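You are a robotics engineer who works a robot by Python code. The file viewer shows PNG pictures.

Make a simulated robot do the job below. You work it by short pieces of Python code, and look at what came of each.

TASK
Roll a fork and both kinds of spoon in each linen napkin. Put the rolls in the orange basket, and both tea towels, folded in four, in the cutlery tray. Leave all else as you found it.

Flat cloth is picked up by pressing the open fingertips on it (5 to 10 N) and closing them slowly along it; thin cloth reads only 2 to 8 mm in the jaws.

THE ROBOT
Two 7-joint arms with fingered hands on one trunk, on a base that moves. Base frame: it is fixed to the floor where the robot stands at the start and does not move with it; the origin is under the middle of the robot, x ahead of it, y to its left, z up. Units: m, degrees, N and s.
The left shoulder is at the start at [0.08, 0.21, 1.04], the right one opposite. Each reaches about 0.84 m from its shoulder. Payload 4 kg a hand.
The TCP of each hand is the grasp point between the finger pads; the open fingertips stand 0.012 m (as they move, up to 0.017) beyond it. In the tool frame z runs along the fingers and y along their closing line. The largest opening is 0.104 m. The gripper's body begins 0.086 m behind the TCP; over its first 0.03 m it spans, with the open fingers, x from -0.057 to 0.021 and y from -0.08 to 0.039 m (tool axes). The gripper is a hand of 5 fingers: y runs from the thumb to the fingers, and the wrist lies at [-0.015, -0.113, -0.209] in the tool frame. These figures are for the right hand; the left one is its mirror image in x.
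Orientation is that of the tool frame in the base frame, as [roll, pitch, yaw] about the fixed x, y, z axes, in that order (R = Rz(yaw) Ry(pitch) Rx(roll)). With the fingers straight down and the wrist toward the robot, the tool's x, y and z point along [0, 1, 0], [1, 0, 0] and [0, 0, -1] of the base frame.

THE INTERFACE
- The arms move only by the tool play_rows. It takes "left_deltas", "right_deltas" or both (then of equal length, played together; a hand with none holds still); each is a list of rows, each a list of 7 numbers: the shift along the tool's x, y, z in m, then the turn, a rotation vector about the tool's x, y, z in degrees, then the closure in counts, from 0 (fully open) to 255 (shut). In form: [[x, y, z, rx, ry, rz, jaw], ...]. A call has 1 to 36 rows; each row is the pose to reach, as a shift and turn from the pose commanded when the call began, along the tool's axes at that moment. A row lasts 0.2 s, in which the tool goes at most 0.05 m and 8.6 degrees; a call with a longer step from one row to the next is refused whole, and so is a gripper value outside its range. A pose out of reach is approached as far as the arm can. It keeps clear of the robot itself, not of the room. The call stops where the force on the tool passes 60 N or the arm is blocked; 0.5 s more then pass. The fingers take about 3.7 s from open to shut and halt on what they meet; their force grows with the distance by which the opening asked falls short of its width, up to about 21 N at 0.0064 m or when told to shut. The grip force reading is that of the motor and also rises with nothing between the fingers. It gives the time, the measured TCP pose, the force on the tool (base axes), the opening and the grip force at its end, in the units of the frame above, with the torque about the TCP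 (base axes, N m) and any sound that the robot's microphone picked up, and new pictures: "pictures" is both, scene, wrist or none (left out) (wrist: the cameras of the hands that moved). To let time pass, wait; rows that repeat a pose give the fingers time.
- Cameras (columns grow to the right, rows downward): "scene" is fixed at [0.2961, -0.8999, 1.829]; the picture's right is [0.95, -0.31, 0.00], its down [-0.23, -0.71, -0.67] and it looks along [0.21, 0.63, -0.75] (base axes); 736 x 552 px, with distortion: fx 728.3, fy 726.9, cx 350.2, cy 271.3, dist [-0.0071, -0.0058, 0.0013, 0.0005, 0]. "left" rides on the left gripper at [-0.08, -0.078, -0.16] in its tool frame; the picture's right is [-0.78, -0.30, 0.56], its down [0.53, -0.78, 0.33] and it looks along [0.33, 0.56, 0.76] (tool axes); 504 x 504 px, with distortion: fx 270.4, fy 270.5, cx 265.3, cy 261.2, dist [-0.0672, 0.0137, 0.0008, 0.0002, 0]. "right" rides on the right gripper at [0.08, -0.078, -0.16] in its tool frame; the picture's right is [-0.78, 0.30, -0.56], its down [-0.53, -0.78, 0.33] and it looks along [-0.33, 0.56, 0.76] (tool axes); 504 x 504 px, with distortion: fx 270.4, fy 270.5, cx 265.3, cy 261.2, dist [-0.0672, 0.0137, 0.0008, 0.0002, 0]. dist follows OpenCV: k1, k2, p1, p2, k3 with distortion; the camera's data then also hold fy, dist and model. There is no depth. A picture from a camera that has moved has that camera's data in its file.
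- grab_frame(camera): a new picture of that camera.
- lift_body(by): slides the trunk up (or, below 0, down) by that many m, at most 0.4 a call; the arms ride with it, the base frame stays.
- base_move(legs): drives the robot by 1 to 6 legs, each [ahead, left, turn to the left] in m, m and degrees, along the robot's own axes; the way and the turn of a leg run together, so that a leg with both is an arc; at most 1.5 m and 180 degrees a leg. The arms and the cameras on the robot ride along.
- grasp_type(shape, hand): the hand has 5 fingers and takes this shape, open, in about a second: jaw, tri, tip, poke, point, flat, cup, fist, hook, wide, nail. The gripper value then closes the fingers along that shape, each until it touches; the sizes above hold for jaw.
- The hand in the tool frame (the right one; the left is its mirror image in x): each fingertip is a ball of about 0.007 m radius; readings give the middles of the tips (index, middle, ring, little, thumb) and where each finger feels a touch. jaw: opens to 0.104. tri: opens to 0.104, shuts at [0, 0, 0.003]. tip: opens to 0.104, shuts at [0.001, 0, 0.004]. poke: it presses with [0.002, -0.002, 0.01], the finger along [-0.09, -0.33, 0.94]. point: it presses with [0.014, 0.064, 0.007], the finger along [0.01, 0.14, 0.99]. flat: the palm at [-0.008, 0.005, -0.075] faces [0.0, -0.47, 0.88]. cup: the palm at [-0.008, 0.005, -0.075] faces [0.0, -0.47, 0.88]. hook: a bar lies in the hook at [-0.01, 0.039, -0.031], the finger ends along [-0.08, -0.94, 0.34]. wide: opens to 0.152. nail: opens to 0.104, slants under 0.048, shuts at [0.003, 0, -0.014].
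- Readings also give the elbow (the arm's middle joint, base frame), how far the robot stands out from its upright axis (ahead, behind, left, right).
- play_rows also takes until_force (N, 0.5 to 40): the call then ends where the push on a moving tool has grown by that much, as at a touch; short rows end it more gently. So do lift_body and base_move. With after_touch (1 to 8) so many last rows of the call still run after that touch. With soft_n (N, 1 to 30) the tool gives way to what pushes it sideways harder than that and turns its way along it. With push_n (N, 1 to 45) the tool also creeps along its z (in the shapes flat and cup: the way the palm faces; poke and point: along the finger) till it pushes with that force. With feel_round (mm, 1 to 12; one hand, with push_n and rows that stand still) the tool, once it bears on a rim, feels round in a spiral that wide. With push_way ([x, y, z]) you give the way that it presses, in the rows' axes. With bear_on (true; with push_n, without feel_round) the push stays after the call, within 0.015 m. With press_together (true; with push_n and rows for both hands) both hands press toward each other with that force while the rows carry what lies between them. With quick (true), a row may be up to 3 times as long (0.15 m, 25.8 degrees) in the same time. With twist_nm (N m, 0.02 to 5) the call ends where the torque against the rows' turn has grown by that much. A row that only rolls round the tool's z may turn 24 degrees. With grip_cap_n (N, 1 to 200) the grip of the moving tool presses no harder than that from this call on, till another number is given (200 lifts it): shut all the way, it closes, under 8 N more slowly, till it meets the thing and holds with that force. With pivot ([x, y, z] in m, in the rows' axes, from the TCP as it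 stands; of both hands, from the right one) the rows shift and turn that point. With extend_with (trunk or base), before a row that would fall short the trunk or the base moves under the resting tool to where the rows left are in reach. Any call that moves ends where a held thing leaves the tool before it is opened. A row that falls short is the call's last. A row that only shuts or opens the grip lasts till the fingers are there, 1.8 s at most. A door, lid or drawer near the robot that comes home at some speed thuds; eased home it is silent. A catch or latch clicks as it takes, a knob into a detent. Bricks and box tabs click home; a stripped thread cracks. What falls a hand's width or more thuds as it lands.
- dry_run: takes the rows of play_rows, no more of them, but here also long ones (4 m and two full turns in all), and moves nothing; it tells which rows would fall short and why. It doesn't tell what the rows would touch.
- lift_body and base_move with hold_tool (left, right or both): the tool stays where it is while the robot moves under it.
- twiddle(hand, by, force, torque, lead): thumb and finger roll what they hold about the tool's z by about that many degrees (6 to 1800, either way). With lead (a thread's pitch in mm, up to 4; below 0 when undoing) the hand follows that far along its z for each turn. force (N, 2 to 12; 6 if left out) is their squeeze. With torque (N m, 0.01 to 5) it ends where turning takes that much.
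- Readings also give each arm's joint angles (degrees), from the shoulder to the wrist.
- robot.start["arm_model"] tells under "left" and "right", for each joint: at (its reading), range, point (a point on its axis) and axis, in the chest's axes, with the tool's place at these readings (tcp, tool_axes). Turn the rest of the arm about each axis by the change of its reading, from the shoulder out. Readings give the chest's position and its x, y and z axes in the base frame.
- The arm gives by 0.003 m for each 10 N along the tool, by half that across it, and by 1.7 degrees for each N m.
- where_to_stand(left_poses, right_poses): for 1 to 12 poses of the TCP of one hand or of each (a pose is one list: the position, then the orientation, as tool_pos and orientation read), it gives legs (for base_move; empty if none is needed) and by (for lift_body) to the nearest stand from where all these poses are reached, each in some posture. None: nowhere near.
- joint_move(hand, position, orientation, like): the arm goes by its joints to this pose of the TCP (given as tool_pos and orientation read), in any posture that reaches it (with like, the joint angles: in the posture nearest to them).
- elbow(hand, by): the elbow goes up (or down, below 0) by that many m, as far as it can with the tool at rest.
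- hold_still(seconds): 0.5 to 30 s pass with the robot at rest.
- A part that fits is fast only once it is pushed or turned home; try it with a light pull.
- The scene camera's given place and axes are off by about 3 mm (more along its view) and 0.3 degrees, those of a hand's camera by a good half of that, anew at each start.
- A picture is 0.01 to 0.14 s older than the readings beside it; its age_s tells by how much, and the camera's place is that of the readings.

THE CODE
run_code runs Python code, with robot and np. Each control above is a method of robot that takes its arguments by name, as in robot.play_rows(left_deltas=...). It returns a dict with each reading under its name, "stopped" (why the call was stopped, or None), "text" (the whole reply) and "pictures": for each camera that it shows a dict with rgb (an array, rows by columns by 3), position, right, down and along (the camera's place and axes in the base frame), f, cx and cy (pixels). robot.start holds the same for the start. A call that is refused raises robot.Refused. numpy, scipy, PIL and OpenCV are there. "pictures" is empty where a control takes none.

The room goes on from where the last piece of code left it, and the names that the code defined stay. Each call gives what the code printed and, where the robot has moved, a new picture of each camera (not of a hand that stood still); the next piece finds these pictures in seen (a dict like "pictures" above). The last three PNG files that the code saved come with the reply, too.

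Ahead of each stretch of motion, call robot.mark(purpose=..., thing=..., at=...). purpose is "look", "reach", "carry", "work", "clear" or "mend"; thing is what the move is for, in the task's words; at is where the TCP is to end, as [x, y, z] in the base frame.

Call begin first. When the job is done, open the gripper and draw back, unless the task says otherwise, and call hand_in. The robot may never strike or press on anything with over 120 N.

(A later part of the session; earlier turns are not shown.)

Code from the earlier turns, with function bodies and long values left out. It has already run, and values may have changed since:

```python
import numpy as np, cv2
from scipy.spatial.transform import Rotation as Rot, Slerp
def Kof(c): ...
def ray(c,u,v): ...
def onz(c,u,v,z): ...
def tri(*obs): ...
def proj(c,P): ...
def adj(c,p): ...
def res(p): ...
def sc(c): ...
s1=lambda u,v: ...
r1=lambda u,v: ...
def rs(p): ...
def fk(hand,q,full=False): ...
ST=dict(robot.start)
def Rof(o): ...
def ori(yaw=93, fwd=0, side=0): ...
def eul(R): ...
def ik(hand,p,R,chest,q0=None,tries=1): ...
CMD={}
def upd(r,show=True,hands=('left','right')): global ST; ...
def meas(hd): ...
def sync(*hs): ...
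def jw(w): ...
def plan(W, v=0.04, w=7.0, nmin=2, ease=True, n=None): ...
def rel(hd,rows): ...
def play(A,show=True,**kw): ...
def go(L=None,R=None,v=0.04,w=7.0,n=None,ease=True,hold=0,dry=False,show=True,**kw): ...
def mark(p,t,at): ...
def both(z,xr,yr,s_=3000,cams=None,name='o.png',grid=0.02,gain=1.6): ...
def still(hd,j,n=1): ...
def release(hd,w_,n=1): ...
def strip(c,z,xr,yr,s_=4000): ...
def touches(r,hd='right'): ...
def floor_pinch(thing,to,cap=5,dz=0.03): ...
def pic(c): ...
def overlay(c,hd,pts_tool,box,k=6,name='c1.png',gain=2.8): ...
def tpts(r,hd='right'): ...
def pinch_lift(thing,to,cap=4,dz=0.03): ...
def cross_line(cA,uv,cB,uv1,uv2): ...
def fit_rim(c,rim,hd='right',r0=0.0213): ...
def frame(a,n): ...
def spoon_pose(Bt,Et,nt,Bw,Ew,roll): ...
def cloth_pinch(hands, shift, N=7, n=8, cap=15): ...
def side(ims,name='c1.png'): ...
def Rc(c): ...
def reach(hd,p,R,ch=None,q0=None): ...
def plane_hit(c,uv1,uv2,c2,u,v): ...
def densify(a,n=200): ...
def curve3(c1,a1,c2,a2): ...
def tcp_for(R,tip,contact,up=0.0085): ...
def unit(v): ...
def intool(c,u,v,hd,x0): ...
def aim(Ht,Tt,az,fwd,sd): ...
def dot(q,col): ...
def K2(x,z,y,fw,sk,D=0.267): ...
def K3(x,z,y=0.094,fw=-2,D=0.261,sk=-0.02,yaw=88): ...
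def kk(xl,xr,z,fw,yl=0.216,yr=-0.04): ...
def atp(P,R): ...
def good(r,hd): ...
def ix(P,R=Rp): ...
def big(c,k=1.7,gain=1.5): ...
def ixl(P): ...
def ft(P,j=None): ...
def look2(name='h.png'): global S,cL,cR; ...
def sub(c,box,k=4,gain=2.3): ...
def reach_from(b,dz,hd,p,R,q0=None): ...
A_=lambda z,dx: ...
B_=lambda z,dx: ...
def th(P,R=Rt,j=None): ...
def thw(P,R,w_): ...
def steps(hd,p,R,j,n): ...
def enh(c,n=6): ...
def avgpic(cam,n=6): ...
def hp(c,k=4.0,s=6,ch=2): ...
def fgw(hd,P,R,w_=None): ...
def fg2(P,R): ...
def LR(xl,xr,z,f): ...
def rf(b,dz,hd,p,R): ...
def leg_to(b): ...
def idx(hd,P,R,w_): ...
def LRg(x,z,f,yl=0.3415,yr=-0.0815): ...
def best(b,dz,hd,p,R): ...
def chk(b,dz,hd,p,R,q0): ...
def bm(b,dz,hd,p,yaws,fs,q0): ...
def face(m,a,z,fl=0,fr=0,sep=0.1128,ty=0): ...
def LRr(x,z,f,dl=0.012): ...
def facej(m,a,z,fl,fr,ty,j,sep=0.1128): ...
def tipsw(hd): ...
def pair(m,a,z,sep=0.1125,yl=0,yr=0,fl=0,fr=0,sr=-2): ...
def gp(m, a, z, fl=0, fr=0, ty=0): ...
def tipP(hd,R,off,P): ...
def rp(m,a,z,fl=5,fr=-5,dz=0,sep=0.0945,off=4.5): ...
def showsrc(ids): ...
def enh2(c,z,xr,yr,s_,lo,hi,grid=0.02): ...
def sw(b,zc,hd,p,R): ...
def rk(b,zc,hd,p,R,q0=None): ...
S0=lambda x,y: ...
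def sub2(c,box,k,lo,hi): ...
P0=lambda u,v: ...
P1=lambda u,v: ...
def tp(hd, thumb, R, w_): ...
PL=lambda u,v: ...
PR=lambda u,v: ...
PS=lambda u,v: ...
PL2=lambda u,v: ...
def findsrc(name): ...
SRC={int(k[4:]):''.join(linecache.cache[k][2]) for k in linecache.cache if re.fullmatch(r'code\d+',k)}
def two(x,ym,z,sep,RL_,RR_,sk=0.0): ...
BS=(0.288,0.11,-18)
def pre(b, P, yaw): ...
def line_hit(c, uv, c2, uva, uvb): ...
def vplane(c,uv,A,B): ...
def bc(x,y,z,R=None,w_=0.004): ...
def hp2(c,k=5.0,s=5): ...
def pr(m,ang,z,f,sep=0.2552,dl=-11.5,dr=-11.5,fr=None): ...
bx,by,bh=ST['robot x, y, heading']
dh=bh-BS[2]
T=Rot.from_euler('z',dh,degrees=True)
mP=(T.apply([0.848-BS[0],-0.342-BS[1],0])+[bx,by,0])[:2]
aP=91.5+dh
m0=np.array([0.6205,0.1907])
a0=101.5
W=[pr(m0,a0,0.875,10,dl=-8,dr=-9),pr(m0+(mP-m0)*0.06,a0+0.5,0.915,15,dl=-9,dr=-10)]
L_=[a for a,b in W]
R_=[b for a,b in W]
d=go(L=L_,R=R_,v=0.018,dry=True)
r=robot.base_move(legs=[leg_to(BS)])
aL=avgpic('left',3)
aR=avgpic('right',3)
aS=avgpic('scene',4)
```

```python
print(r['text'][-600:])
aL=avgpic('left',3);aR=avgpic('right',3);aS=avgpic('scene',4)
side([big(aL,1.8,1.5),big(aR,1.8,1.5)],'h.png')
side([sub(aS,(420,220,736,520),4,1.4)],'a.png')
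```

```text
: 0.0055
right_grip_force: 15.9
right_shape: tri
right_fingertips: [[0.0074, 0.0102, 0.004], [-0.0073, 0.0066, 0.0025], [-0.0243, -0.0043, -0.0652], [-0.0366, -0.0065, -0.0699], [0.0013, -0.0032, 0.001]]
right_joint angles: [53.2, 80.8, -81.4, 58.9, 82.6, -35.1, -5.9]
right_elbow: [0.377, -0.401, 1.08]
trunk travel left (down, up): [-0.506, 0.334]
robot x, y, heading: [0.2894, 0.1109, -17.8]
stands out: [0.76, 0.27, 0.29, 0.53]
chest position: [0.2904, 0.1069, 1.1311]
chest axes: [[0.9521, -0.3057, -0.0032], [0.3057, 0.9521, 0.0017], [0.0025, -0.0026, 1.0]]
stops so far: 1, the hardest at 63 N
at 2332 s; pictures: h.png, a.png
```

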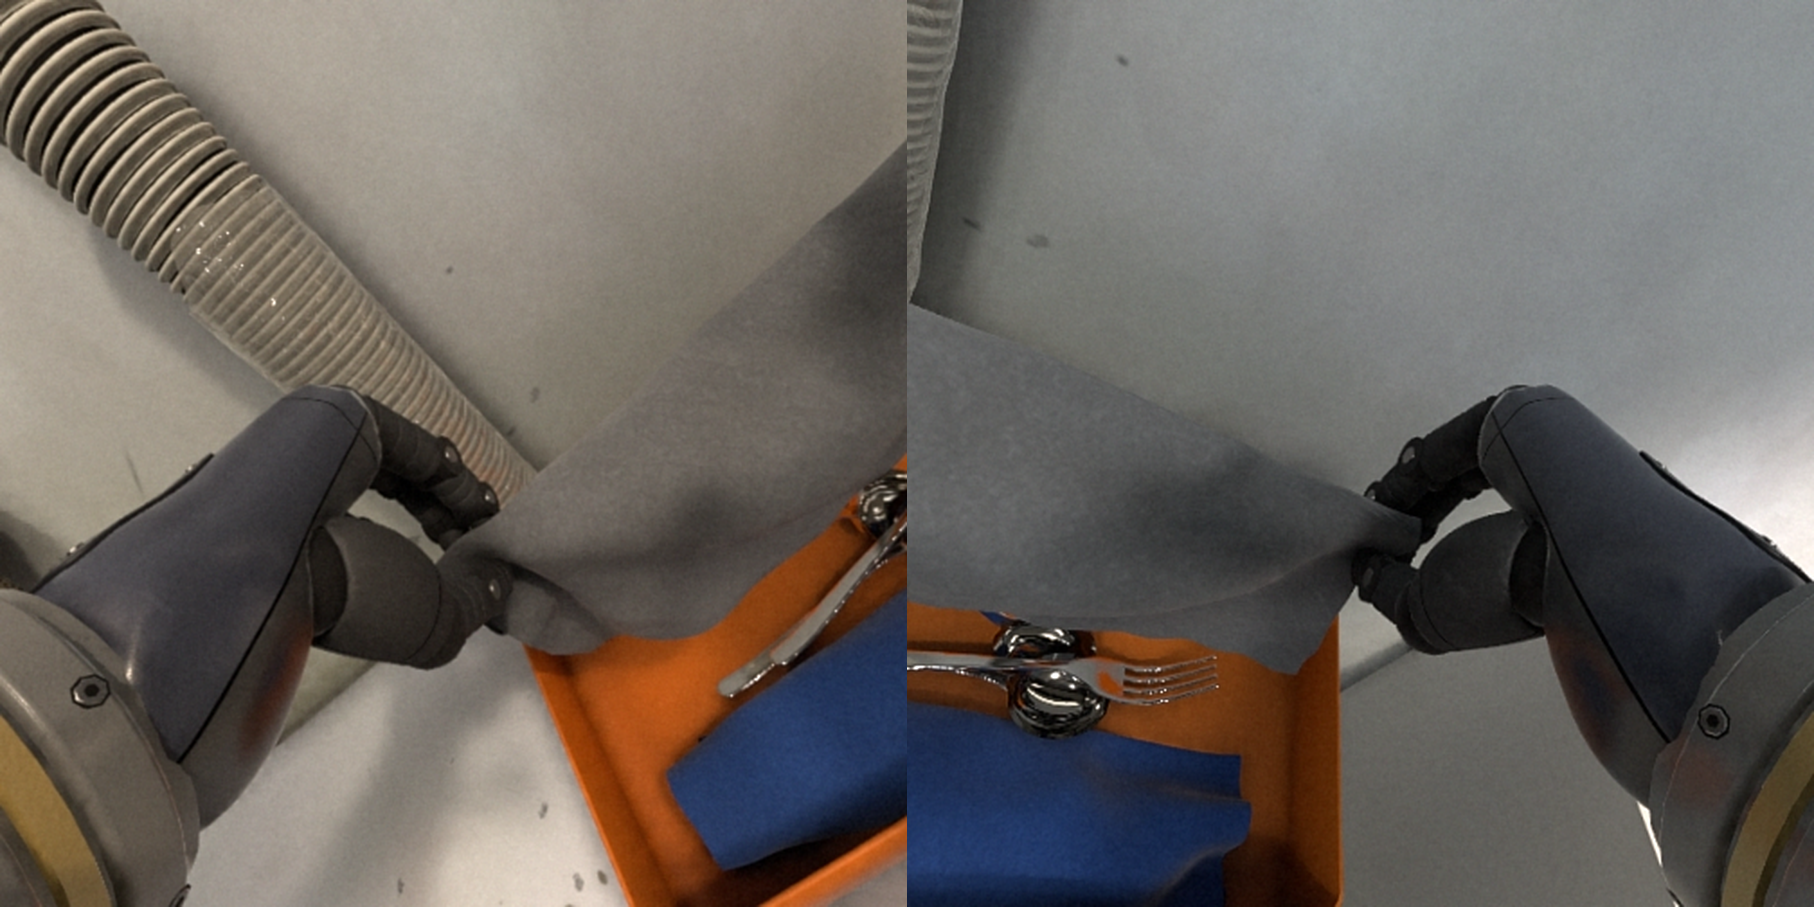

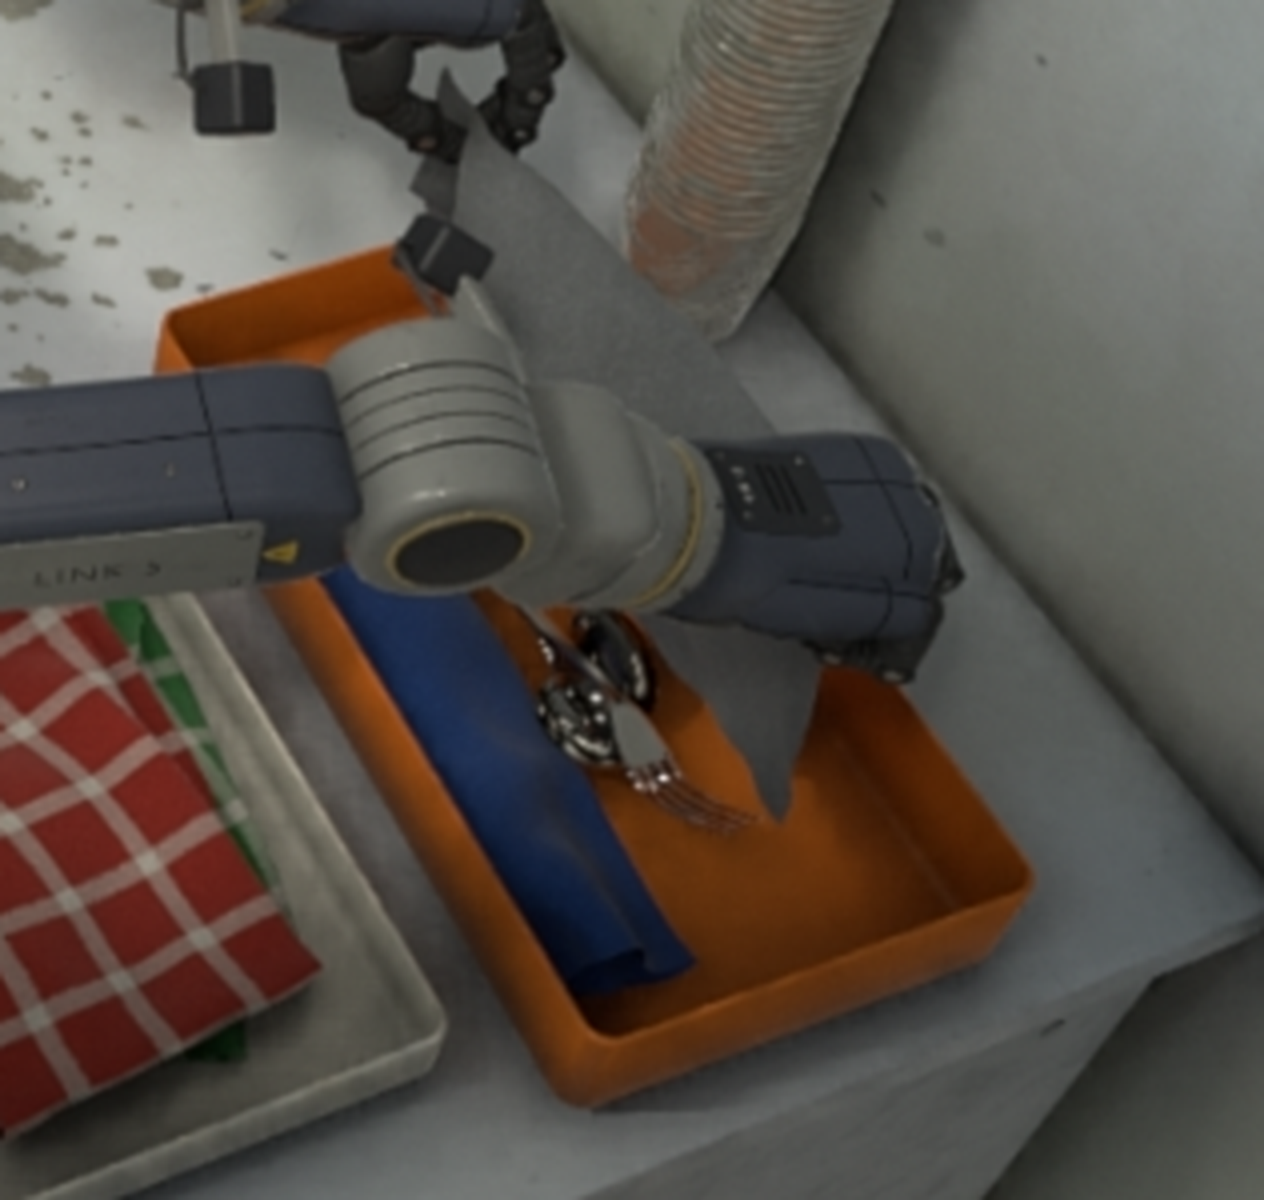

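```python
print(tri((aS,615,425),(aR,217,374)))
for P in [(0.87,-0.49,0.79),(0.87,-0.49,0.81),(0.86,-0.35,0.79),(0.86,-0.2,0.79)]:print(P,proj(aS,np.array(P)),proj(aR,np.array(P)),proj(aL,np.array(P)))
side([sub2(aR,(0,280,290,440),4,10,130),sub2(aS,(560,350,670,450),7,10,140)],'h.png')
side([sub2(aL,(240,240,504,420),4,10,150),sub2(aS,(500,220,610,330),7,10,150)],'a.png')
```

```text
(array([ 0.8508, -0.4925,  0.8421]), [0.0007, 0.0007])
(0.87, -0.49, 0.79) [[615.52855752 437.07030611]] [[191.5477235  372.29258688]] [[585.07146944 193.31563902]]
(0.87, -0.49, 0.81) [[618.97278464 430.77766019]] [[200.52346295 365.59034249]] [[585.83309445 177.28442445]]
(0.86, -0.35, 0.79) [[566.02708886 368.53795863]] [[ 42.86489378 342.36112303]] [[468.12388755 291.13266562]]
(0.86, -0.2, 0.79) [[525.32449667 303.5205077 ]] [[-262.5726952   271.04754432]] [[344.84751933 377.28946773]]
at 2332 s; pictures: h.png, a.png
```

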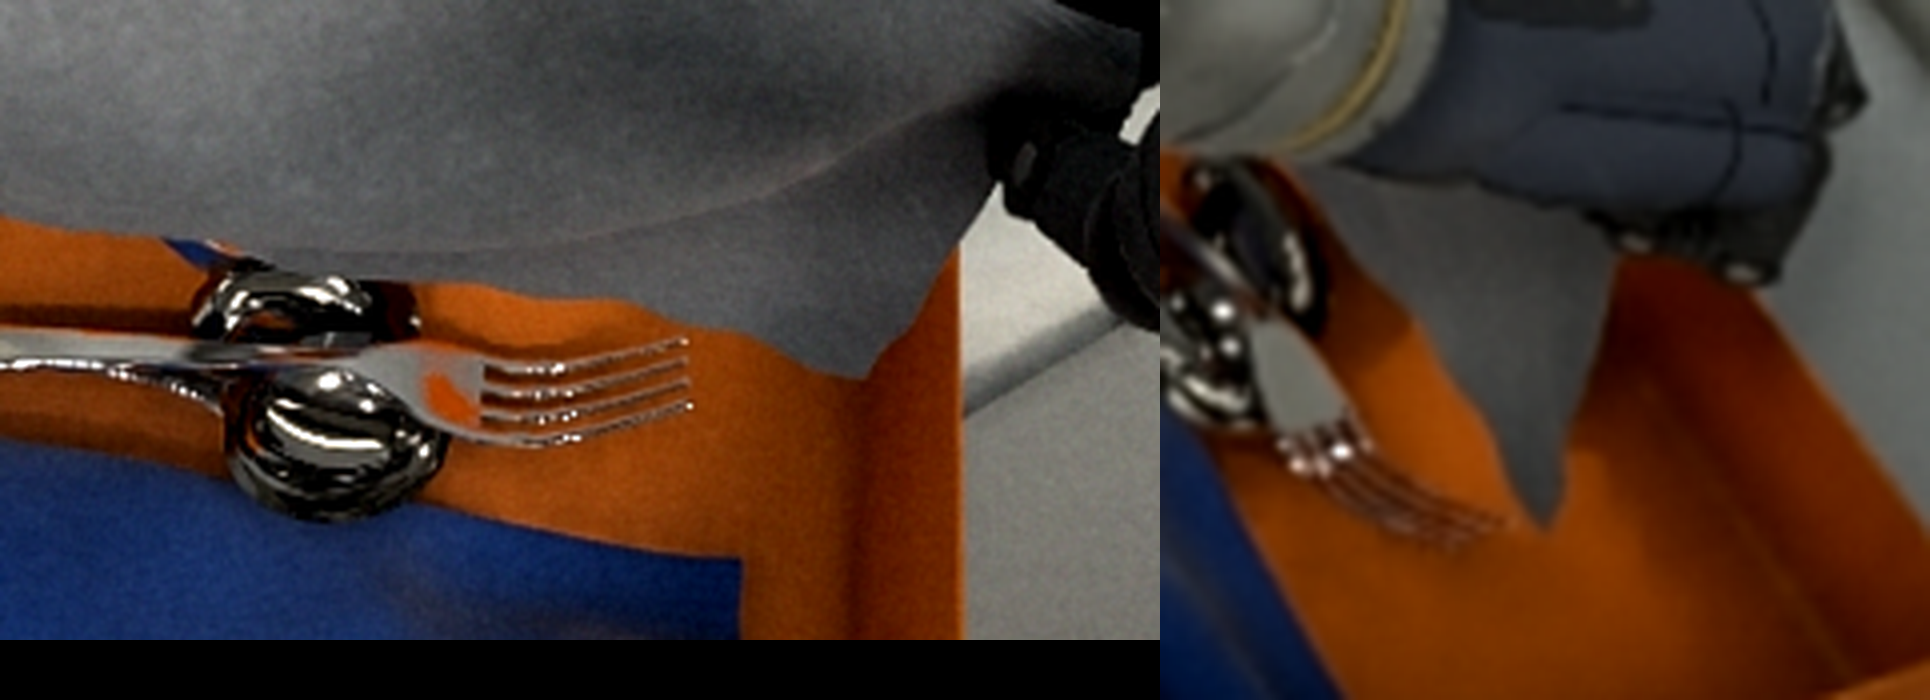

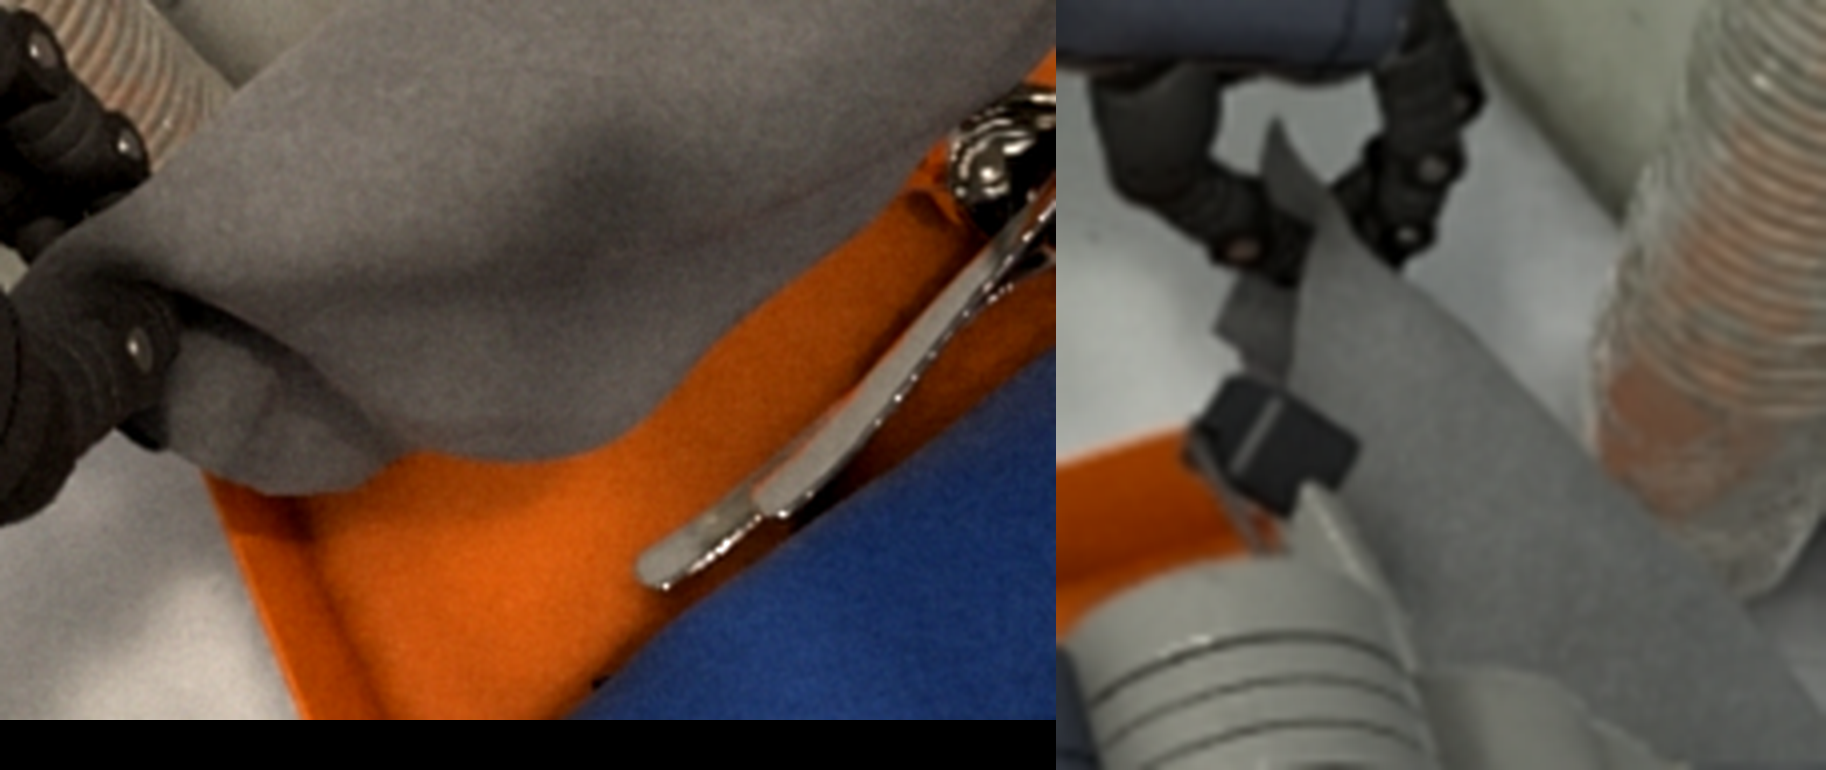

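```python
print(findsrc('showsrc')); print(findsrc('findsrc'))
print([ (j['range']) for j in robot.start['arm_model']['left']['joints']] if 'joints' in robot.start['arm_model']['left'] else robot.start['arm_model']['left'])
```

```text
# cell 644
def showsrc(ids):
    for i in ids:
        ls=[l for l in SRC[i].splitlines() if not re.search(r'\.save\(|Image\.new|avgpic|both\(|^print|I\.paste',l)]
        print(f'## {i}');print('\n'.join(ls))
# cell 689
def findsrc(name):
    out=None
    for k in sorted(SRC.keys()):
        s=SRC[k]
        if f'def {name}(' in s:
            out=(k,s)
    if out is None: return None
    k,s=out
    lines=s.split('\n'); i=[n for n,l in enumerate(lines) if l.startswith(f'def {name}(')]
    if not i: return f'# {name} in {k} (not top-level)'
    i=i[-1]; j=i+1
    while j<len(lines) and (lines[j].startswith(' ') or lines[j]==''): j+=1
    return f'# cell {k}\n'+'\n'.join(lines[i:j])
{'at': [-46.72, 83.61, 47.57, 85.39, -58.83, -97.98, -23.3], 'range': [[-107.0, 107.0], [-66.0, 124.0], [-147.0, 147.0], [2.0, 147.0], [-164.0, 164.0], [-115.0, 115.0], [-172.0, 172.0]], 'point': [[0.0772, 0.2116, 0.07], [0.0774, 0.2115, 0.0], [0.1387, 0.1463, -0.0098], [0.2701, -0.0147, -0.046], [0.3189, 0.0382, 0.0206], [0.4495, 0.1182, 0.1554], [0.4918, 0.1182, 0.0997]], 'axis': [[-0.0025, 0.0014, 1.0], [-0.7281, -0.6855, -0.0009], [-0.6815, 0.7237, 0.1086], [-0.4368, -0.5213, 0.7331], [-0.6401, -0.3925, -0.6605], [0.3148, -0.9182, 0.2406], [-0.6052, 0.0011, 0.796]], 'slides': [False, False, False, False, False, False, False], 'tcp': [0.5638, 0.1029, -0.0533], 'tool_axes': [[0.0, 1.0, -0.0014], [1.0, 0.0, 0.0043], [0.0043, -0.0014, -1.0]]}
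at 2332 s; pictures: none, as the robot has not moved
```

```python
ks=sorted(SRC.keys());print(ks[0],ks[-1],len(ks))
import re
out=[]
for k in ks:
    if k<560:continue
    m=re.findall(r"mark\('(\w+)','([^']+)'",SRC[k])
    if m:out.append(f"{k}:"+'|'.join(a[0]+'-'+b[:12] for a,b in m))
print(' '.join(out))
```

```text
0 693 694
560:r-red tea towe 563:w-red tea towe 565:c-red tea towe 568:c-red tea towe 574:m-red tea towe 577:c-red tea towe 580:m-green tea to 589:m-green tea to 590:m-green tea to 591:m-green tea to 593:c-green tea to 594:r-green tea to 595:w-green tea to 596:m-green tea to 597:w-green tea to 601:w-green tea to 603:c-green tea to 604:r-green tea to 605:c-green tea to 606:m-green tea to 609:c-green tea to 611:c-green tea to 614:w-green tea to 615:c-green tea to 617:m-green tea to 620:m-green tea to 622:c-green tea to 626:r-red tea towe 627:r-red tea towe 629:r-red tea towe|w-red tea towe 630:c-red tea towe 633:c-red tea towe 635:c-red tea towe 636:c-red tea towe 638:c-red tea towe 639:c-red tea towe 640:c-red tea towe 641:c-red tea towe 653:m-grey linen n 654:m-grey linen n 657:m-grey linen n 658:m-grey linen n 659:m-grey linen n 661:m-grey linen n 664:m-grey linen n 666:m-grey linen n 667:m-grey linen n 668:m-grey linen n 669:m-grey linen n 670:m-grey linen n 672:m-grey linen n 673:m-grey linen n 674:m-grey linen n 677:m-grey linen n 678:m-grey linen n 679:m-grey linen n 680:m-grey linen n 681:m-grey linen n 682:m-grey linen n 683:m-grey linen n 684:m-grey linen n
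at 2332 s; pictures: none, as the robot has not moved
```

```python
for k in ks:
    if 'SRC=' in SRC[k] or 'SRC =' in SRC[k]:print(k,SRC[k][:900]);print('--')
```

```text
643 import re
SRC={int(k[4:]):''.join(linecache.cache[k][2]) for k in linecache.cache if re.fullmatch(r'code\d+',k)}
out=[]
for i in sorted(SRC):
    m=re.findall(r"mark\('(\w+)','([^']+)'",SRC[i])
    if m: out.append(f"{i}:"+','.join(sorted(set(a[:2]+'/'+b[:14] for a,b in m))))
print(' | '.join(out))

--
693 import linecache,re
SRC={int(k[4:]):''.join(linecache.cache[k][2]) for k in linecache.cache if re.fullmatch(r'code\d+',k)}
ks=sorted(SRC);print(ks[-3:],len(ks))
showsrc(ks[-16:-5])

--
at 2332 s; pictures: none, as the robot has not moved
```

```python
import linecache
SRC={int(k[4:]):''.join(linecache.cache[k][2]) for k in linecache.cache if re.fullmatch(r'code\d+',k)}
ks=sorted(SRC);print(ks[-1])
out=[]
for k in ks:
    if k<684:continue
    m=re.findall(r"mark\('(\w+)','([^']+)'",SRC[k])
    if m:out.append(f"{k}:"+'|'.join(a[0]+'-'+b[:14] for a,b in m))
print(' '.join(out))
```

```text
832
684:m-grey linen nap 702:m-oval spoon 704:m-oval spoon 706:m-oval spoon 707:m-grey linen nap 710:m-oval spoon: dr 711:m-oval spoon: dr 712:m-oval spoon: dr 715:m-oval spoon 716:m-grey linen nap 719:m-grey linen nap 721:m-grey linen nap 722:m-grey linen nap 723:m-grey linen nap 725:m-grey linen nap 727:m-grey linen nap 730:m-grey linen nap 732:m-grey linen nap 734:m-grey linen nap 735:m-grey linen nap 737:m-grey linen nap 741:m-grey linen nap 742:m-grey linen nap 743:m-grey linen nap 745:m-grey linen nap 746:m-grey linen nap|c-grey linen nap|r-oval spoon 748:r-oval spoon|c-oval spoon 749:m-oval spoon 750:r-oval spoon|c-oval spoon 751:m-oval spoon 752:c-oval spoon 753:c-oval spoon|c-oval spoon 755:r-fork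 and round 757:r-fork and round 759:r-fork and round 760:c-fork and round 761:m-round spoon 764:m-round spoon 765:c-fork and round 766:m-round spoon 767:m-round spoon 768:c-round spoon 769:c-fork and round 771:c-fork|c-fork 773:c-round spoon 774:c-round spoon|r-grey linen nap 776:w-fork and spoon 782:c-fork and spoon 784:r-linen napkin 785:w-linen napkin 786:w-linen napkin 788:w-linen napkin 790:w-linen napkin|c-linen napkin 792:r-linen napkin 794:w-linen napkin 796:w-linen napkin 797:w-linen napkin 799:m-linen napkin 801:m-linen napkin 802:m-linen napkin 803:m-linen napkin 804:m-linen napkin 805:m-linen napkin 806:c-linen napkin 807:r-linen napkin 808:w-linen napkin 809:w-linen napkin 811:w-linen napkin 813:w-linen napkin|c-roll 814:w-roll 815:w-roll 816:w-roll 817:w-roll|r-roll 818:w-roll 819:r-grey napkin ro 820:r-grey napkin ro 821:r-grey napkin ro 822:c-grey napkin ro 823:c-grey napkin ro 825:c-grey napkin ro 826:c-grey napkin ro
at 2332 s; pictures: none, as the robot has not moved
```

```python
def ss(ids):
    for i in ids:
        ls=[l for l in SRC[i].splitlines() if not re.search(r'\.save\(|Image\.new|avgpic|both\(|^print|I\.paste|side\(|look2|mark\(|enh2|^ *print',l)]
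        print(f'#{i}');print('\n'.join(ls))
ss([746,748,749,750,751,752,753,755,757,759,760,761,764,765,766,767,768,769,771,773,774])
```

```text
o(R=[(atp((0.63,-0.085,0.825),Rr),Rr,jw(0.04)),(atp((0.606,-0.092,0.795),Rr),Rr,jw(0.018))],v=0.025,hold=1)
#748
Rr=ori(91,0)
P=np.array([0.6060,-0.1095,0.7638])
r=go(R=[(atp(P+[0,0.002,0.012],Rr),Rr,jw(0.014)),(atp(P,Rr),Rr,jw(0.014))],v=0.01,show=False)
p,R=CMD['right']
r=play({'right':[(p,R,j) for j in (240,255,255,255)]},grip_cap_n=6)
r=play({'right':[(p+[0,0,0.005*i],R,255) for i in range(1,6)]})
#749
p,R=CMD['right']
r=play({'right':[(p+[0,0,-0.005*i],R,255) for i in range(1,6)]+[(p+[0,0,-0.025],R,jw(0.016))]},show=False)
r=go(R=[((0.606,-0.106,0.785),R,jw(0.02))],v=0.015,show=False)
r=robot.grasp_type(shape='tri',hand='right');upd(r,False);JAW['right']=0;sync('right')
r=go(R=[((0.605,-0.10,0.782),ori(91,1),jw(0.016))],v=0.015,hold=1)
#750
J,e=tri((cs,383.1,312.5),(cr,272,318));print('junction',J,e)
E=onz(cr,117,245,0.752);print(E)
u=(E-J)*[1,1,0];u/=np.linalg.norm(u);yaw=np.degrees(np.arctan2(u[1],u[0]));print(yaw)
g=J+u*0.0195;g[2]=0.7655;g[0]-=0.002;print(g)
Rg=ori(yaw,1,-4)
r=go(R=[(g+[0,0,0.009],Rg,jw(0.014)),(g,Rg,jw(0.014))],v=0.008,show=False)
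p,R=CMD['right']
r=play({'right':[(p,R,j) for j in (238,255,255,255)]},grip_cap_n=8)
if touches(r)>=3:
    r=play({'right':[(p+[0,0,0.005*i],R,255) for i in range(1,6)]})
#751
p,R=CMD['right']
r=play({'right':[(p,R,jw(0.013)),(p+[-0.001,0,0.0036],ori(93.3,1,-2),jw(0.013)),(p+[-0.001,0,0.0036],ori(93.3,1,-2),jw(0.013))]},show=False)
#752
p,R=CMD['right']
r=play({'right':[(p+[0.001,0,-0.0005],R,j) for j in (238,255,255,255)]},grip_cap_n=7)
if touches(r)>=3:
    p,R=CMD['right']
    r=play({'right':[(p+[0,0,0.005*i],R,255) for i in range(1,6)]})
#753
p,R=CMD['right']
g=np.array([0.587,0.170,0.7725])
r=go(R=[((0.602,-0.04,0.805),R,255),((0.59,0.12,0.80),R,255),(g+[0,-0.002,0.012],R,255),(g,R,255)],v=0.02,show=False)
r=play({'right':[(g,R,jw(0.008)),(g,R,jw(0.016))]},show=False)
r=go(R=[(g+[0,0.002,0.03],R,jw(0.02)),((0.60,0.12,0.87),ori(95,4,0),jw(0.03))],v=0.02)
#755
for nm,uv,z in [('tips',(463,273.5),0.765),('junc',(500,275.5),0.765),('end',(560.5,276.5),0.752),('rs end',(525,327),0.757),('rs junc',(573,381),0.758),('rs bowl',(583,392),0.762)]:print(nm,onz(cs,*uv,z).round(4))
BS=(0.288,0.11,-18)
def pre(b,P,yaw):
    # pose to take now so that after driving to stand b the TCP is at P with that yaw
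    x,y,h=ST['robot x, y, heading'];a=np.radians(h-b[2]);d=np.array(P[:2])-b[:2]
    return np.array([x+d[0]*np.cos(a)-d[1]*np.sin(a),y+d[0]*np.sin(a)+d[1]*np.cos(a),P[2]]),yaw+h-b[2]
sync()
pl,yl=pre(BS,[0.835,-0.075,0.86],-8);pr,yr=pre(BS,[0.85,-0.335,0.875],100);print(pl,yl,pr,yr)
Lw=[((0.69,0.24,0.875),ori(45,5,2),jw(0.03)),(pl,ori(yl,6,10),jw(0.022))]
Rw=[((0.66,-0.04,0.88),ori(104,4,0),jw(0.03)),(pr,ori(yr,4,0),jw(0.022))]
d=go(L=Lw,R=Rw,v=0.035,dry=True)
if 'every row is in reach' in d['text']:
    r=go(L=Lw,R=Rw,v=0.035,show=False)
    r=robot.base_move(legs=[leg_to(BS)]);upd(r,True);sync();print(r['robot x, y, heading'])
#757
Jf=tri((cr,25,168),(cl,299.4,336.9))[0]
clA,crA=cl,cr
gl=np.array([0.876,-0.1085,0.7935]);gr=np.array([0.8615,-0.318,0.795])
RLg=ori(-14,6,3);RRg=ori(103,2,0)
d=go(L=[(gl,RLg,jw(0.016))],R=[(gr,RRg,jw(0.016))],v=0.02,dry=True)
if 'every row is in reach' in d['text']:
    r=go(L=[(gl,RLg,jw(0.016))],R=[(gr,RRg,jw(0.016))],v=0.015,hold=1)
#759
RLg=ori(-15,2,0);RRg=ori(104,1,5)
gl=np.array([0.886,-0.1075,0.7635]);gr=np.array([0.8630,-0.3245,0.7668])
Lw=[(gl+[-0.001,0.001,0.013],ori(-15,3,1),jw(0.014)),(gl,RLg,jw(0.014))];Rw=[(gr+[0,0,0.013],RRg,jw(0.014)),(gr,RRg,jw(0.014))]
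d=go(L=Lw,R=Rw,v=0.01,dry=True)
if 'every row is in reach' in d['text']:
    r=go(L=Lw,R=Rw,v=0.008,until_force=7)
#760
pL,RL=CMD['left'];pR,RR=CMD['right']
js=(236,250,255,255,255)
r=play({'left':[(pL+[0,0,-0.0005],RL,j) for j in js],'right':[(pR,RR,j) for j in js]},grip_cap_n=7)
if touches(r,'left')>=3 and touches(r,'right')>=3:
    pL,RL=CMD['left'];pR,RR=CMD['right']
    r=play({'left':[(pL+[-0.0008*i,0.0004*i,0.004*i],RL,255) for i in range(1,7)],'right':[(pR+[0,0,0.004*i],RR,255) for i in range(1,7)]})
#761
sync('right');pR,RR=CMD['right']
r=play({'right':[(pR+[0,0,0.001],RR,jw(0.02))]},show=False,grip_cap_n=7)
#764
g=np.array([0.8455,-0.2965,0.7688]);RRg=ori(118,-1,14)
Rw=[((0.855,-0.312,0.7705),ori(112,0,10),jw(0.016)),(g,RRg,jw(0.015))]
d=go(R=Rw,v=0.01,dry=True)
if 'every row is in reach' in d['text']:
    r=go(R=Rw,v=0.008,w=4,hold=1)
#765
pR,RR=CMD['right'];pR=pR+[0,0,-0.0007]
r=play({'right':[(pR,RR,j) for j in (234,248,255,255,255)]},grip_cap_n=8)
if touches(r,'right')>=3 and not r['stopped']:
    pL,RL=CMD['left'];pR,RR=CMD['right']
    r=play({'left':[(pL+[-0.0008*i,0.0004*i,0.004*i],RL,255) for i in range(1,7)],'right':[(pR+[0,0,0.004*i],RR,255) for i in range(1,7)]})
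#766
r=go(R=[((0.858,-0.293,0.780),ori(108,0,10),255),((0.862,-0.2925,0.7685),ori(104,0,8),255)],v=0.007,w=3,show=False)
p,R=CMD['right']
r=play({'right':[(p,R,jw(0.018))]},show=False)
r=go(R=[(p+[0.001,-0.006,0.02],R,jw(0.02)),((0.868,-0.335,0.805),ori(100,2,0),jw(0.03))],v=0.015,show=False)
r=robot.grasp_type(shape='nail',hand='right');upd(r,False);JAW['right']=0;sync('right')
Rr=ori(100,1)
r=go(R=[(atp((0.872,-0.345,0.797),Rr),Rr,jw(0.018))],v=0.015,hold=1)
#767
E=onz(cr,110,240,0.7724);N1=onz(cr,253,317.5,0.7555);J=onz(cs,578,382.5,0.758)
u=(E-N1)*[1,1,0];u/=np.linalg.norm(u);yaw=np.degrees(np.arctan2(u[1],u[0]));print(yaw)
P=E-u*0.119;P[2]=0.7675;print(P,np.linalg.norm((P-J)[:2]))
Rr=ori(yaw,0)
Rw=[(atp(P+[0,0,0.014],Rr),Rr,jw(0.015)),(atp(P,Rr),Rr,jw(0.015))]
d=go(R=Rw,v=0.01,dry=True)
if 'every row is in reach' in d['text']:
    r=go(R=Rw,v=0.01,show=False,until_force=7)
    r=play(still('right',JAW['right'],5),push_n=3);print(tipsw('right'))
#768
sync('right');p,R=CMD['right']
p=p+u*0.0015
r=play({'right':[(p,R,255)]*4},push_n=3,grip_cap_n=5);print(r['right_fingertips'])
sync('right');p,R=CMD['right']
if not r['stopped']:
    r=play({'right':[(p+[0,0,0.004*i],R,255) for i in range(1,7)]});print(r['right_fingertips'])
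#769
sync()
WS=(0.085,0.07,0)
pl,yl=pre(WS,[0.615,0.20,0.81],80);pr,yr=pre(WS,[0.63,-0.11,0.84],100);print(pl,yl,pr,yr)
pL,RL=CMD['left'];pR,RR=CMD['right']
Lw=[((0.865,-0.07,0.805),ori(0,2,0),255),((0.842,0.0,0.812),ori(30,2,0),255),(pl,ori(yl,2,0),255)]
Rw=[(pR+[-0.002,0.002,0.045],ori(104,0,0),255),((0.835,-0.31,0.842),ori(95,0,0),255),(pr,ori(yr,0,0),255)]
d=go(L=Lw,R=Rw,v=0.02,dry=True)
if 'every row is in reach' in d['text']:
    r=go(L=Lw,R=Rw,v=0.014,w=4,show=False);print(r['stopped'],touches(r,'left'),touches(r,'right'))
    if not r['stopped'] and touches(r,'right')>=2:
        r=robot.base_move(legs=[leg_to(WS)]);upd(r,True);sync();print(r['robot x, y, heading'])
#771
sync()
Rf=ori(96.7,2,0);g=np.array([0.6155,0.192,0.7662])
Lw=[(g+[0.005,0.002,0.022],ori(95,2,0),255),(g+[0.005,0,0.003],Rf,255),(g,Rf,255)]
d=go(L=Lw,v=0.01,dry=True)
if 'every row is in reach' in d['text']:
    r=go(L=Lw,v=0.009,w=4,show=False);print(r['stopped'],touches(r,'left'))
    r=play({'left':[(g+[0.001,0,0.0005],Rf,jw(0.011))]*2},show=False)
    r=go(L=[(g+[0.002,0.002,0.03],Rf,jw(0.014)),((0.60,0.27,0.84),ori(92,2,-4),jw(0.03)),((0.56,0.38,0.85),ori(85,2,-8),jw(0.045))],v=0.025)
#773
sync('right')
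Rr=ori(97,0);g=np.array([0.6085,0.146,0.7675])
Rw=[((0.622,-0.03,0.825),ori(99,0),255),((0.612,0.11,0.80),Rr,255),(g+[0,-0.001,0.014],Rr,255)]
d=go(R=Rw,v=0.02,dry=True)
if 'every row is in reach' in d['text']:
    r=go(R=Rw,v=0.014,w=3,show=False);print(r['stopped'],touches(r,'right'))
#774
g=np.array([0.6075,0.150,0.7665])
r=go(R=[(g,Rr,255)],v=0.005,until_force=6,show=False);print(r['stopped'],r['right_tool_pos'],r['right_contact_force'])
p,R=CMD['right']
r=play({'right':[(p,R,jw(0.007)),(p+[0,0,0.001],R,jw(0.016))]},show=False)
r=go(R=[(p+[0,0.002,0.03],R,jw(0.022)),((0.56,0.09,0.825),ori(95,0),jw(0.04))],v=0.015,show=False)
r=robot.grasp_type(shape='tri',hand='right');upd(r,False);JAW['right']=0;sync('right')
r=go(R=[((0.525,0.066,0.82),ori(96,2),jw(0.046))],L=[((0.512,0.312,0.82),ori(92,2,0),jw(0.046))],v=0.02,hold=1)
at 2332 s; pictures: none, as the robot has not moved
```

```python
sync()
m0=np.array([0.851,-0.340]);m1=np.array([0.735,0.045])
W=[pr(m0+(m1-m0)*t,91.8+(72-91.8)*t,0.945,20-8*t,dl=-11.5+12*t,dr=-11.5+14*t) for t in (0.25,0.5,0.75,1.0)]
L_=[a for a,b in W];R_=[b for a,b in W]
d=go(L=L_,R=R_,v=0.028,dry=True)
if 'every row' in d['text']:
    mark('mend','grey linen napkin',R_[-1][0].tolist())
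    r=go(L=L_,R=R_,v=0.026,w=3,hold=2)
    aL=avgpic('left',3);aR=avgpic('right',3);aS=avgpic('scene',5)
    side([sub2(aS,(330,130,500,340),5,15,170),sub2(aS,(480,290,680,490),5,10,150)],'a.png')
for cz in (1.131,1.20):
    for nm,x,z,f in [('near',0.60,0.765,2),('near',0.63,0.765,2),('tail',0.58,0.772,-14),('end',0.69,0.765,0),('far',0.86,0.765,0),('hi',0.86,1.03,40)]:
        print(cz,nm,x,rk(BS,cz,'left',[x,0.175,z],ori(84,f)),rk(BS,cz,'right',[x,-0.075,z],ori(88,f))[:2])
```

```text
18 rows; every row is in reach
left fingertips at the last pose, as now bent (base frame): [[0.783, 0.155, 0.944], [0.786, 0.171, 0.943], [0.765, 0.195, 1.008], [0.767, 0.207, 1.013], [0.77, 0.167, 0.942]]
right fingertips at the last pose, as now bent (base frame): [[0.708, -0.071, 0.942], [0.701, -0.086, 0.944], [0.672, -0.096, 1.007], [0.666, -0.106, 1.011], [0.694, -0.074, 0.942]]
t 2339.6 stopped: None
  left [0.7751, 0.1656, 0.9439] [168.2, 0.1, 72.7] F [-1.8, -0.4, 0.2] w 0.0086 gf 16.3 q [52.9, 39.1, -58.8, 131.4, 21.4, -99.6, 29.4] el [0.566, 0.403, 0.891]
  right [0.6954, -0.0769, 0.9437] [168.0, 0.0, 74.6] F [-0.5, 0.4, -2.3] w 0.0055 gf 15.5 q [28.7, 81.8, -87.0, 123.5, 35.3, -95.9, 85.8] el [0.489, -0.3439, 1.087]
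  > left_mean force: [-1.62, -0.8, 0.44]
  > right_mean force: [-1.05, 0.05, -2.51]
  > left joints allow a turn about the tool's z of: [230.0, -20.0]
  > right joints allow a turn about the tool's z of: [80.0, -240.0]
  > stops so far: 1, the hardest at 63 N
1.131 near 0.6 (0.0, 0, [60, 58, -147, 136, -9, -97, 109], [0.62, 0.47, 0.99]) (0.0, 22)
1.131 near 0.63 (0.0, 6, [65, 59, -141, 134, -5, -90, 102], [0.6, 0.49, 0.99]) (0.0, 27)
1.131 tail 0.58 (0.0, 10, [58, 66, -131, 137, 21, -90, 104], [0.63, 0.48, 1.02]) (0.0, 25)
1.131 end 0.69 (0.0, 20, [70, 59, -126, 127, 7, -81, 86], [0.58, 0.5, 0.99]) (0.0, 39)
1.131 far 0.86 (0.0, 38, [48, 25, -57, 97, 6, -77, 26], [0.52, 0.36, 0.85]) (0.0, 55)
1.131 hi 0.86 (0.0, 19, [42, 31, -49, 128, -8, -78, 27], [0.55, 0.36, 0.87]) (0.0, 44)
1.2 near 0.6 (0.062, 0, [59, 56, -147, 124, -14, -88, 117], [0.62, 0.46, 1.05]) (0.0, 14)
1.2 near 0.63 (0.0175, 0, [66, 55, -147, 122, -12, -82, 107], [0.59, 0.49, 1.04]) (0.0, 22)
1.2 tail 0.58 (0.0, 5, [63, 58, -142, 126, 9, -81, 103], [0.6, 0.48, 1.06]) (0.0, 29)
1.2 end 0.69 (0.0, 12, [72, 54, -135, 116, -2, -72, 91], [0.56, 0.5, 1.04]) (0.0, 48)
1.2 far 0.86 (0.0, 51, [47, 17, -55, 89, 0, -64, 22], [0.49, 0.34, 0.91]) (0.0, 57)
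1.2 hi 0.86 (0.0, 21, [47, 11, -51, 126, -16, -59, 20], [0.46, 0.32, 0.9]) (0.0, 46)
at 2340 s; pictures: scene, right, left, a.png
```

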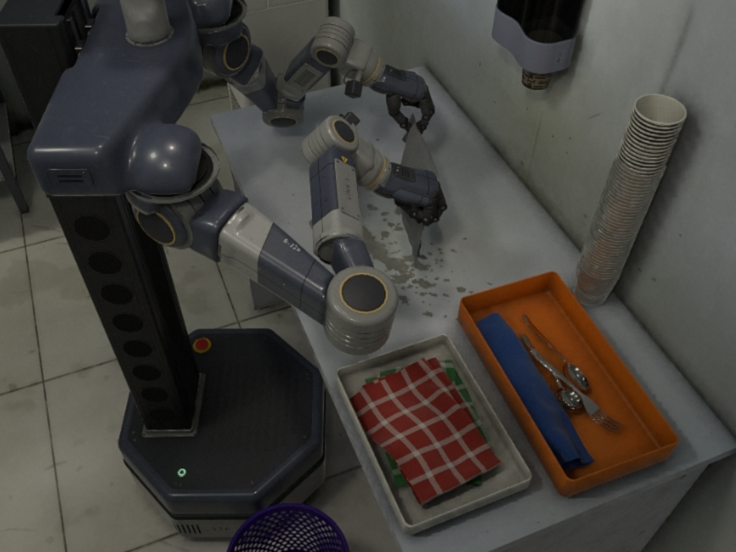

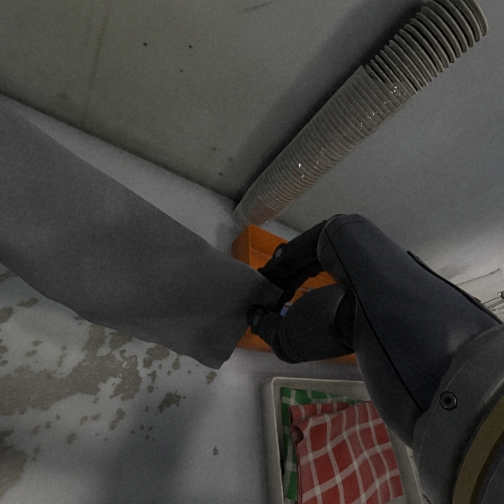

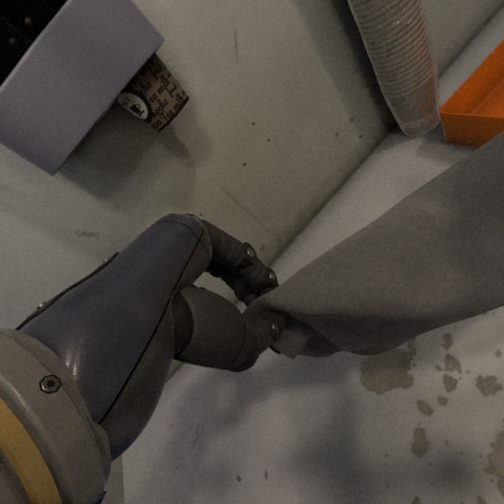

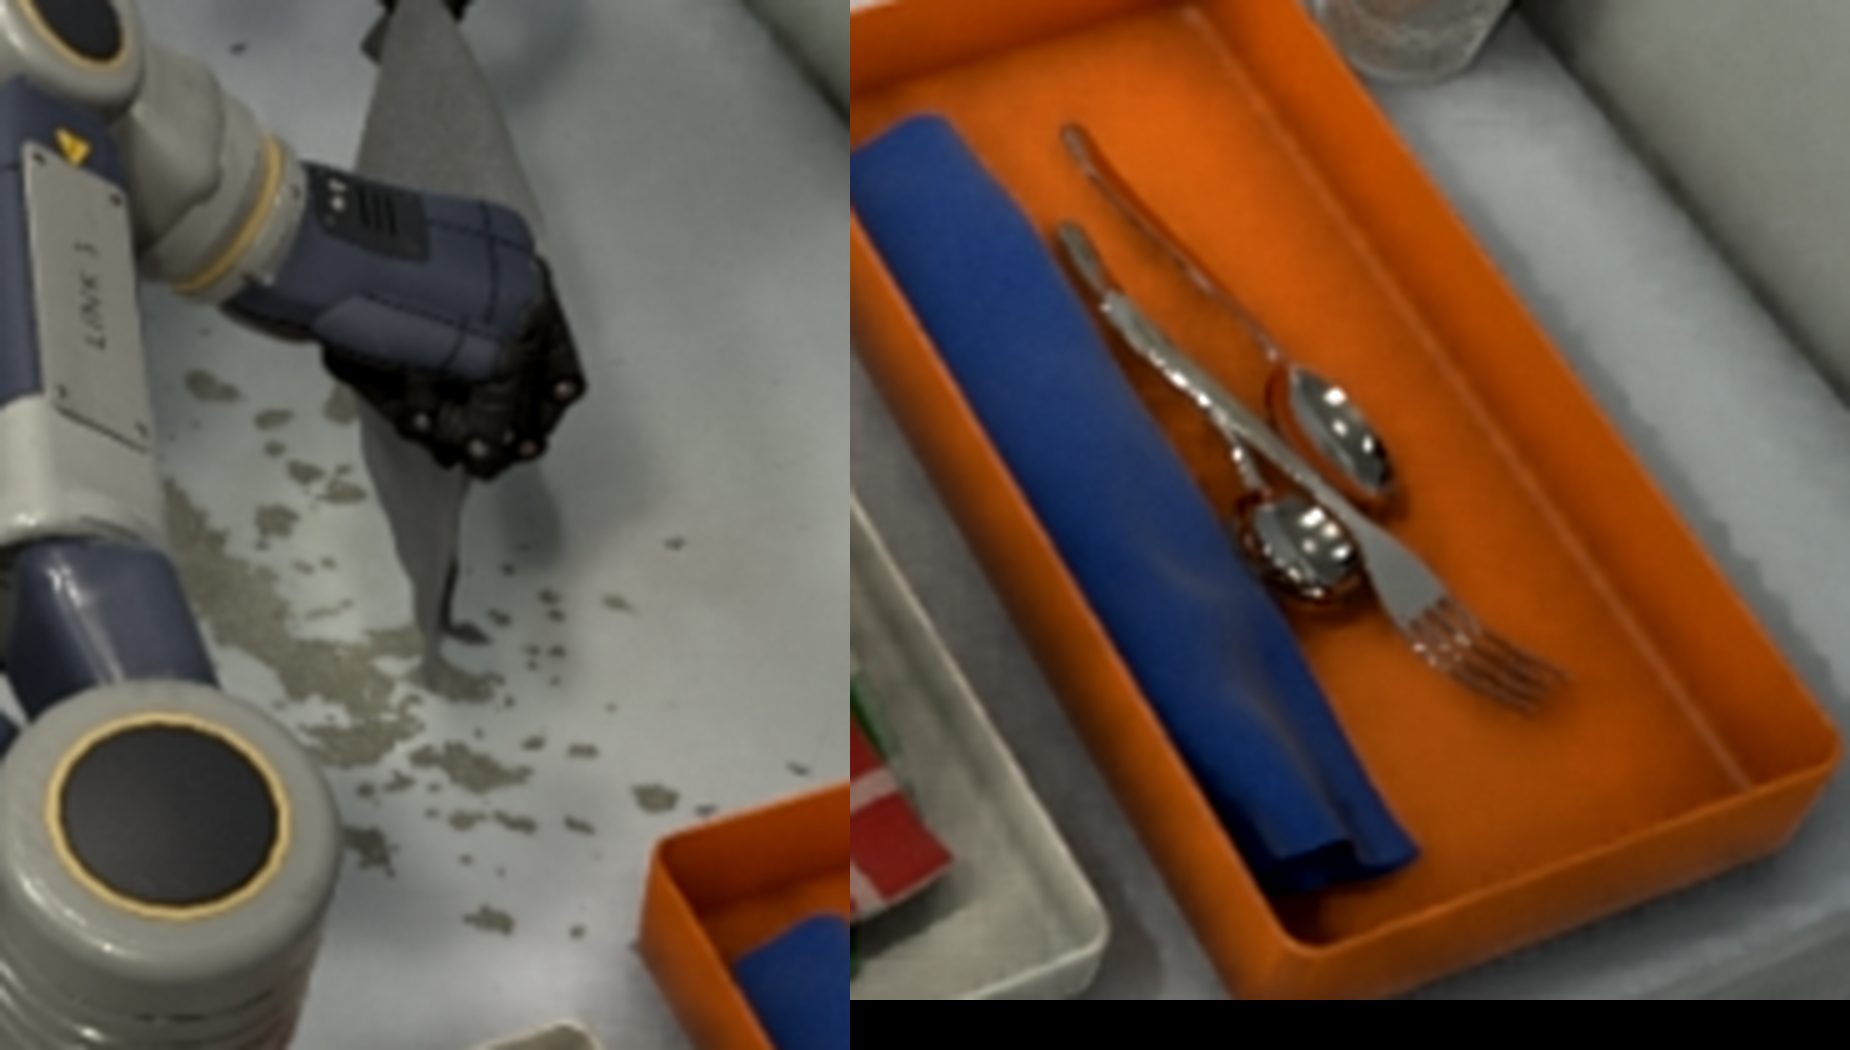

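```python
WS2=(0.165,0.065,0)
mark('mend','grey linen napkin',[0.61,0.01,0.944])
r=robot.base_move(legs=[leg_to(WS2)]);upd(r,False);sync();print(ST['robot x, y, heading'],CMD['left'][0],CMD['right'][0])
def q(x,z,f,y=0.055):return pr((x,y),90,z,f,dl=-2,dr=2)
W=[q(0.62,0.90,8,0.085),q(0.63,0.852,5),q(0.648,0.838,3),q(0.668,0.830,2),q(0.676,0.81,1),q(0.680,0.79,0),q(0.682,0.776,0)]
L_=[a for a,b in W];R_=[b for a,b in W]
d=go(L=L_,R=R_,v=0.012,dry=True)
if 'every row' in d['text']:
    mark('mend','grey linen napkin',R_[-1][0].tolist())
    r=go(L=L_,R=R_,v=0.012,w=3,show=False)
    pL,RL=CMD['left'];pR,RR=CMD['right']
    r=play({'left':[(pL,RL,jw(0.012*i)) for i in range(1,5)],'right':[(pR,RR,jw(0.012*i)) for i in range(1,5)]},show=False)
    r=go(L=[(pL+[0,0.003,0.04],RL,jw(0.05)),((0.645,0.185,0.83),ori(88,2),jw(0.046))],R=[(pR+[0,-0.003,0.04],RR,jw(0.05)),((0.645,-0.075,0.83),ori(92,2),jw(0.046))],v=0.018)
    aL=avgpic('left',3);aR=avgpic('right',3);aS=avgpic('scene',4)
    side([big(aL,1.8,1.4),big(aR,1.8,1.4)],'h.png')
    side([enh2(aL,0.755,(0.55,0.80),(-0.13,0.25),2400,15,150),enh2(aR,0.755,(0.55,0.80),(-0.13,0.25),2400,15,140)],'a.png')
```

```text
[0.1645, 0.0627, 0.3] [0.6091 0.2672 0.9446] [0.608  0.0117 0.9443]
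22 rows; every row is in reach
left fingertips at the last pose, as now bent (base frame): [[0.693, 0.174, 0.773], [0.692, 0.191, 0.773], [0.68, 0.208, 0.842], [0.679, 0.22, 0.847], [0.678, 0.182, 0.775]]
right fingertips at the last pose, as now bent (base frame): [[0.692, -0.064, 0.772], [0.689, -0.081, 0.774], [0.68, -0.097, 0.841], [0.678, -0.109, 0.846], [0.681, -0.07, 0.776]]
t 2351.2 stopped: None
  left [0.6455, 0.1844, 0.8295] [177.9, -0.2, 88.0] F [0.0, -0.2, 0.6] w 0.0469 gf 0.0 q [40.4, 33.1, -69.6, 111.8, 10.2, -88.6, 36.4] el [0.351, 0.391, 0.875]
  right [0.6453, -0.0749, 0.8298] [178.0, 0.1, 92.0] F [-0.8, 0.5, -2.0] w 0.0462 gf 0.0 q [48.8, 73.0, -101.1, 112.7, 33.2, -71.6, 71.4] el [0.419, -0.375, 1.046]
  > left joints allow a turn about the tool's z of: [220.0, -50.0]
  > right joints allow a turn about the tool's z of: [110.0, -40.0]
  > stops so far: 1, the hardest at 63 N
at 2351 s; pictures: scene, right, left, h.png, a.png
```

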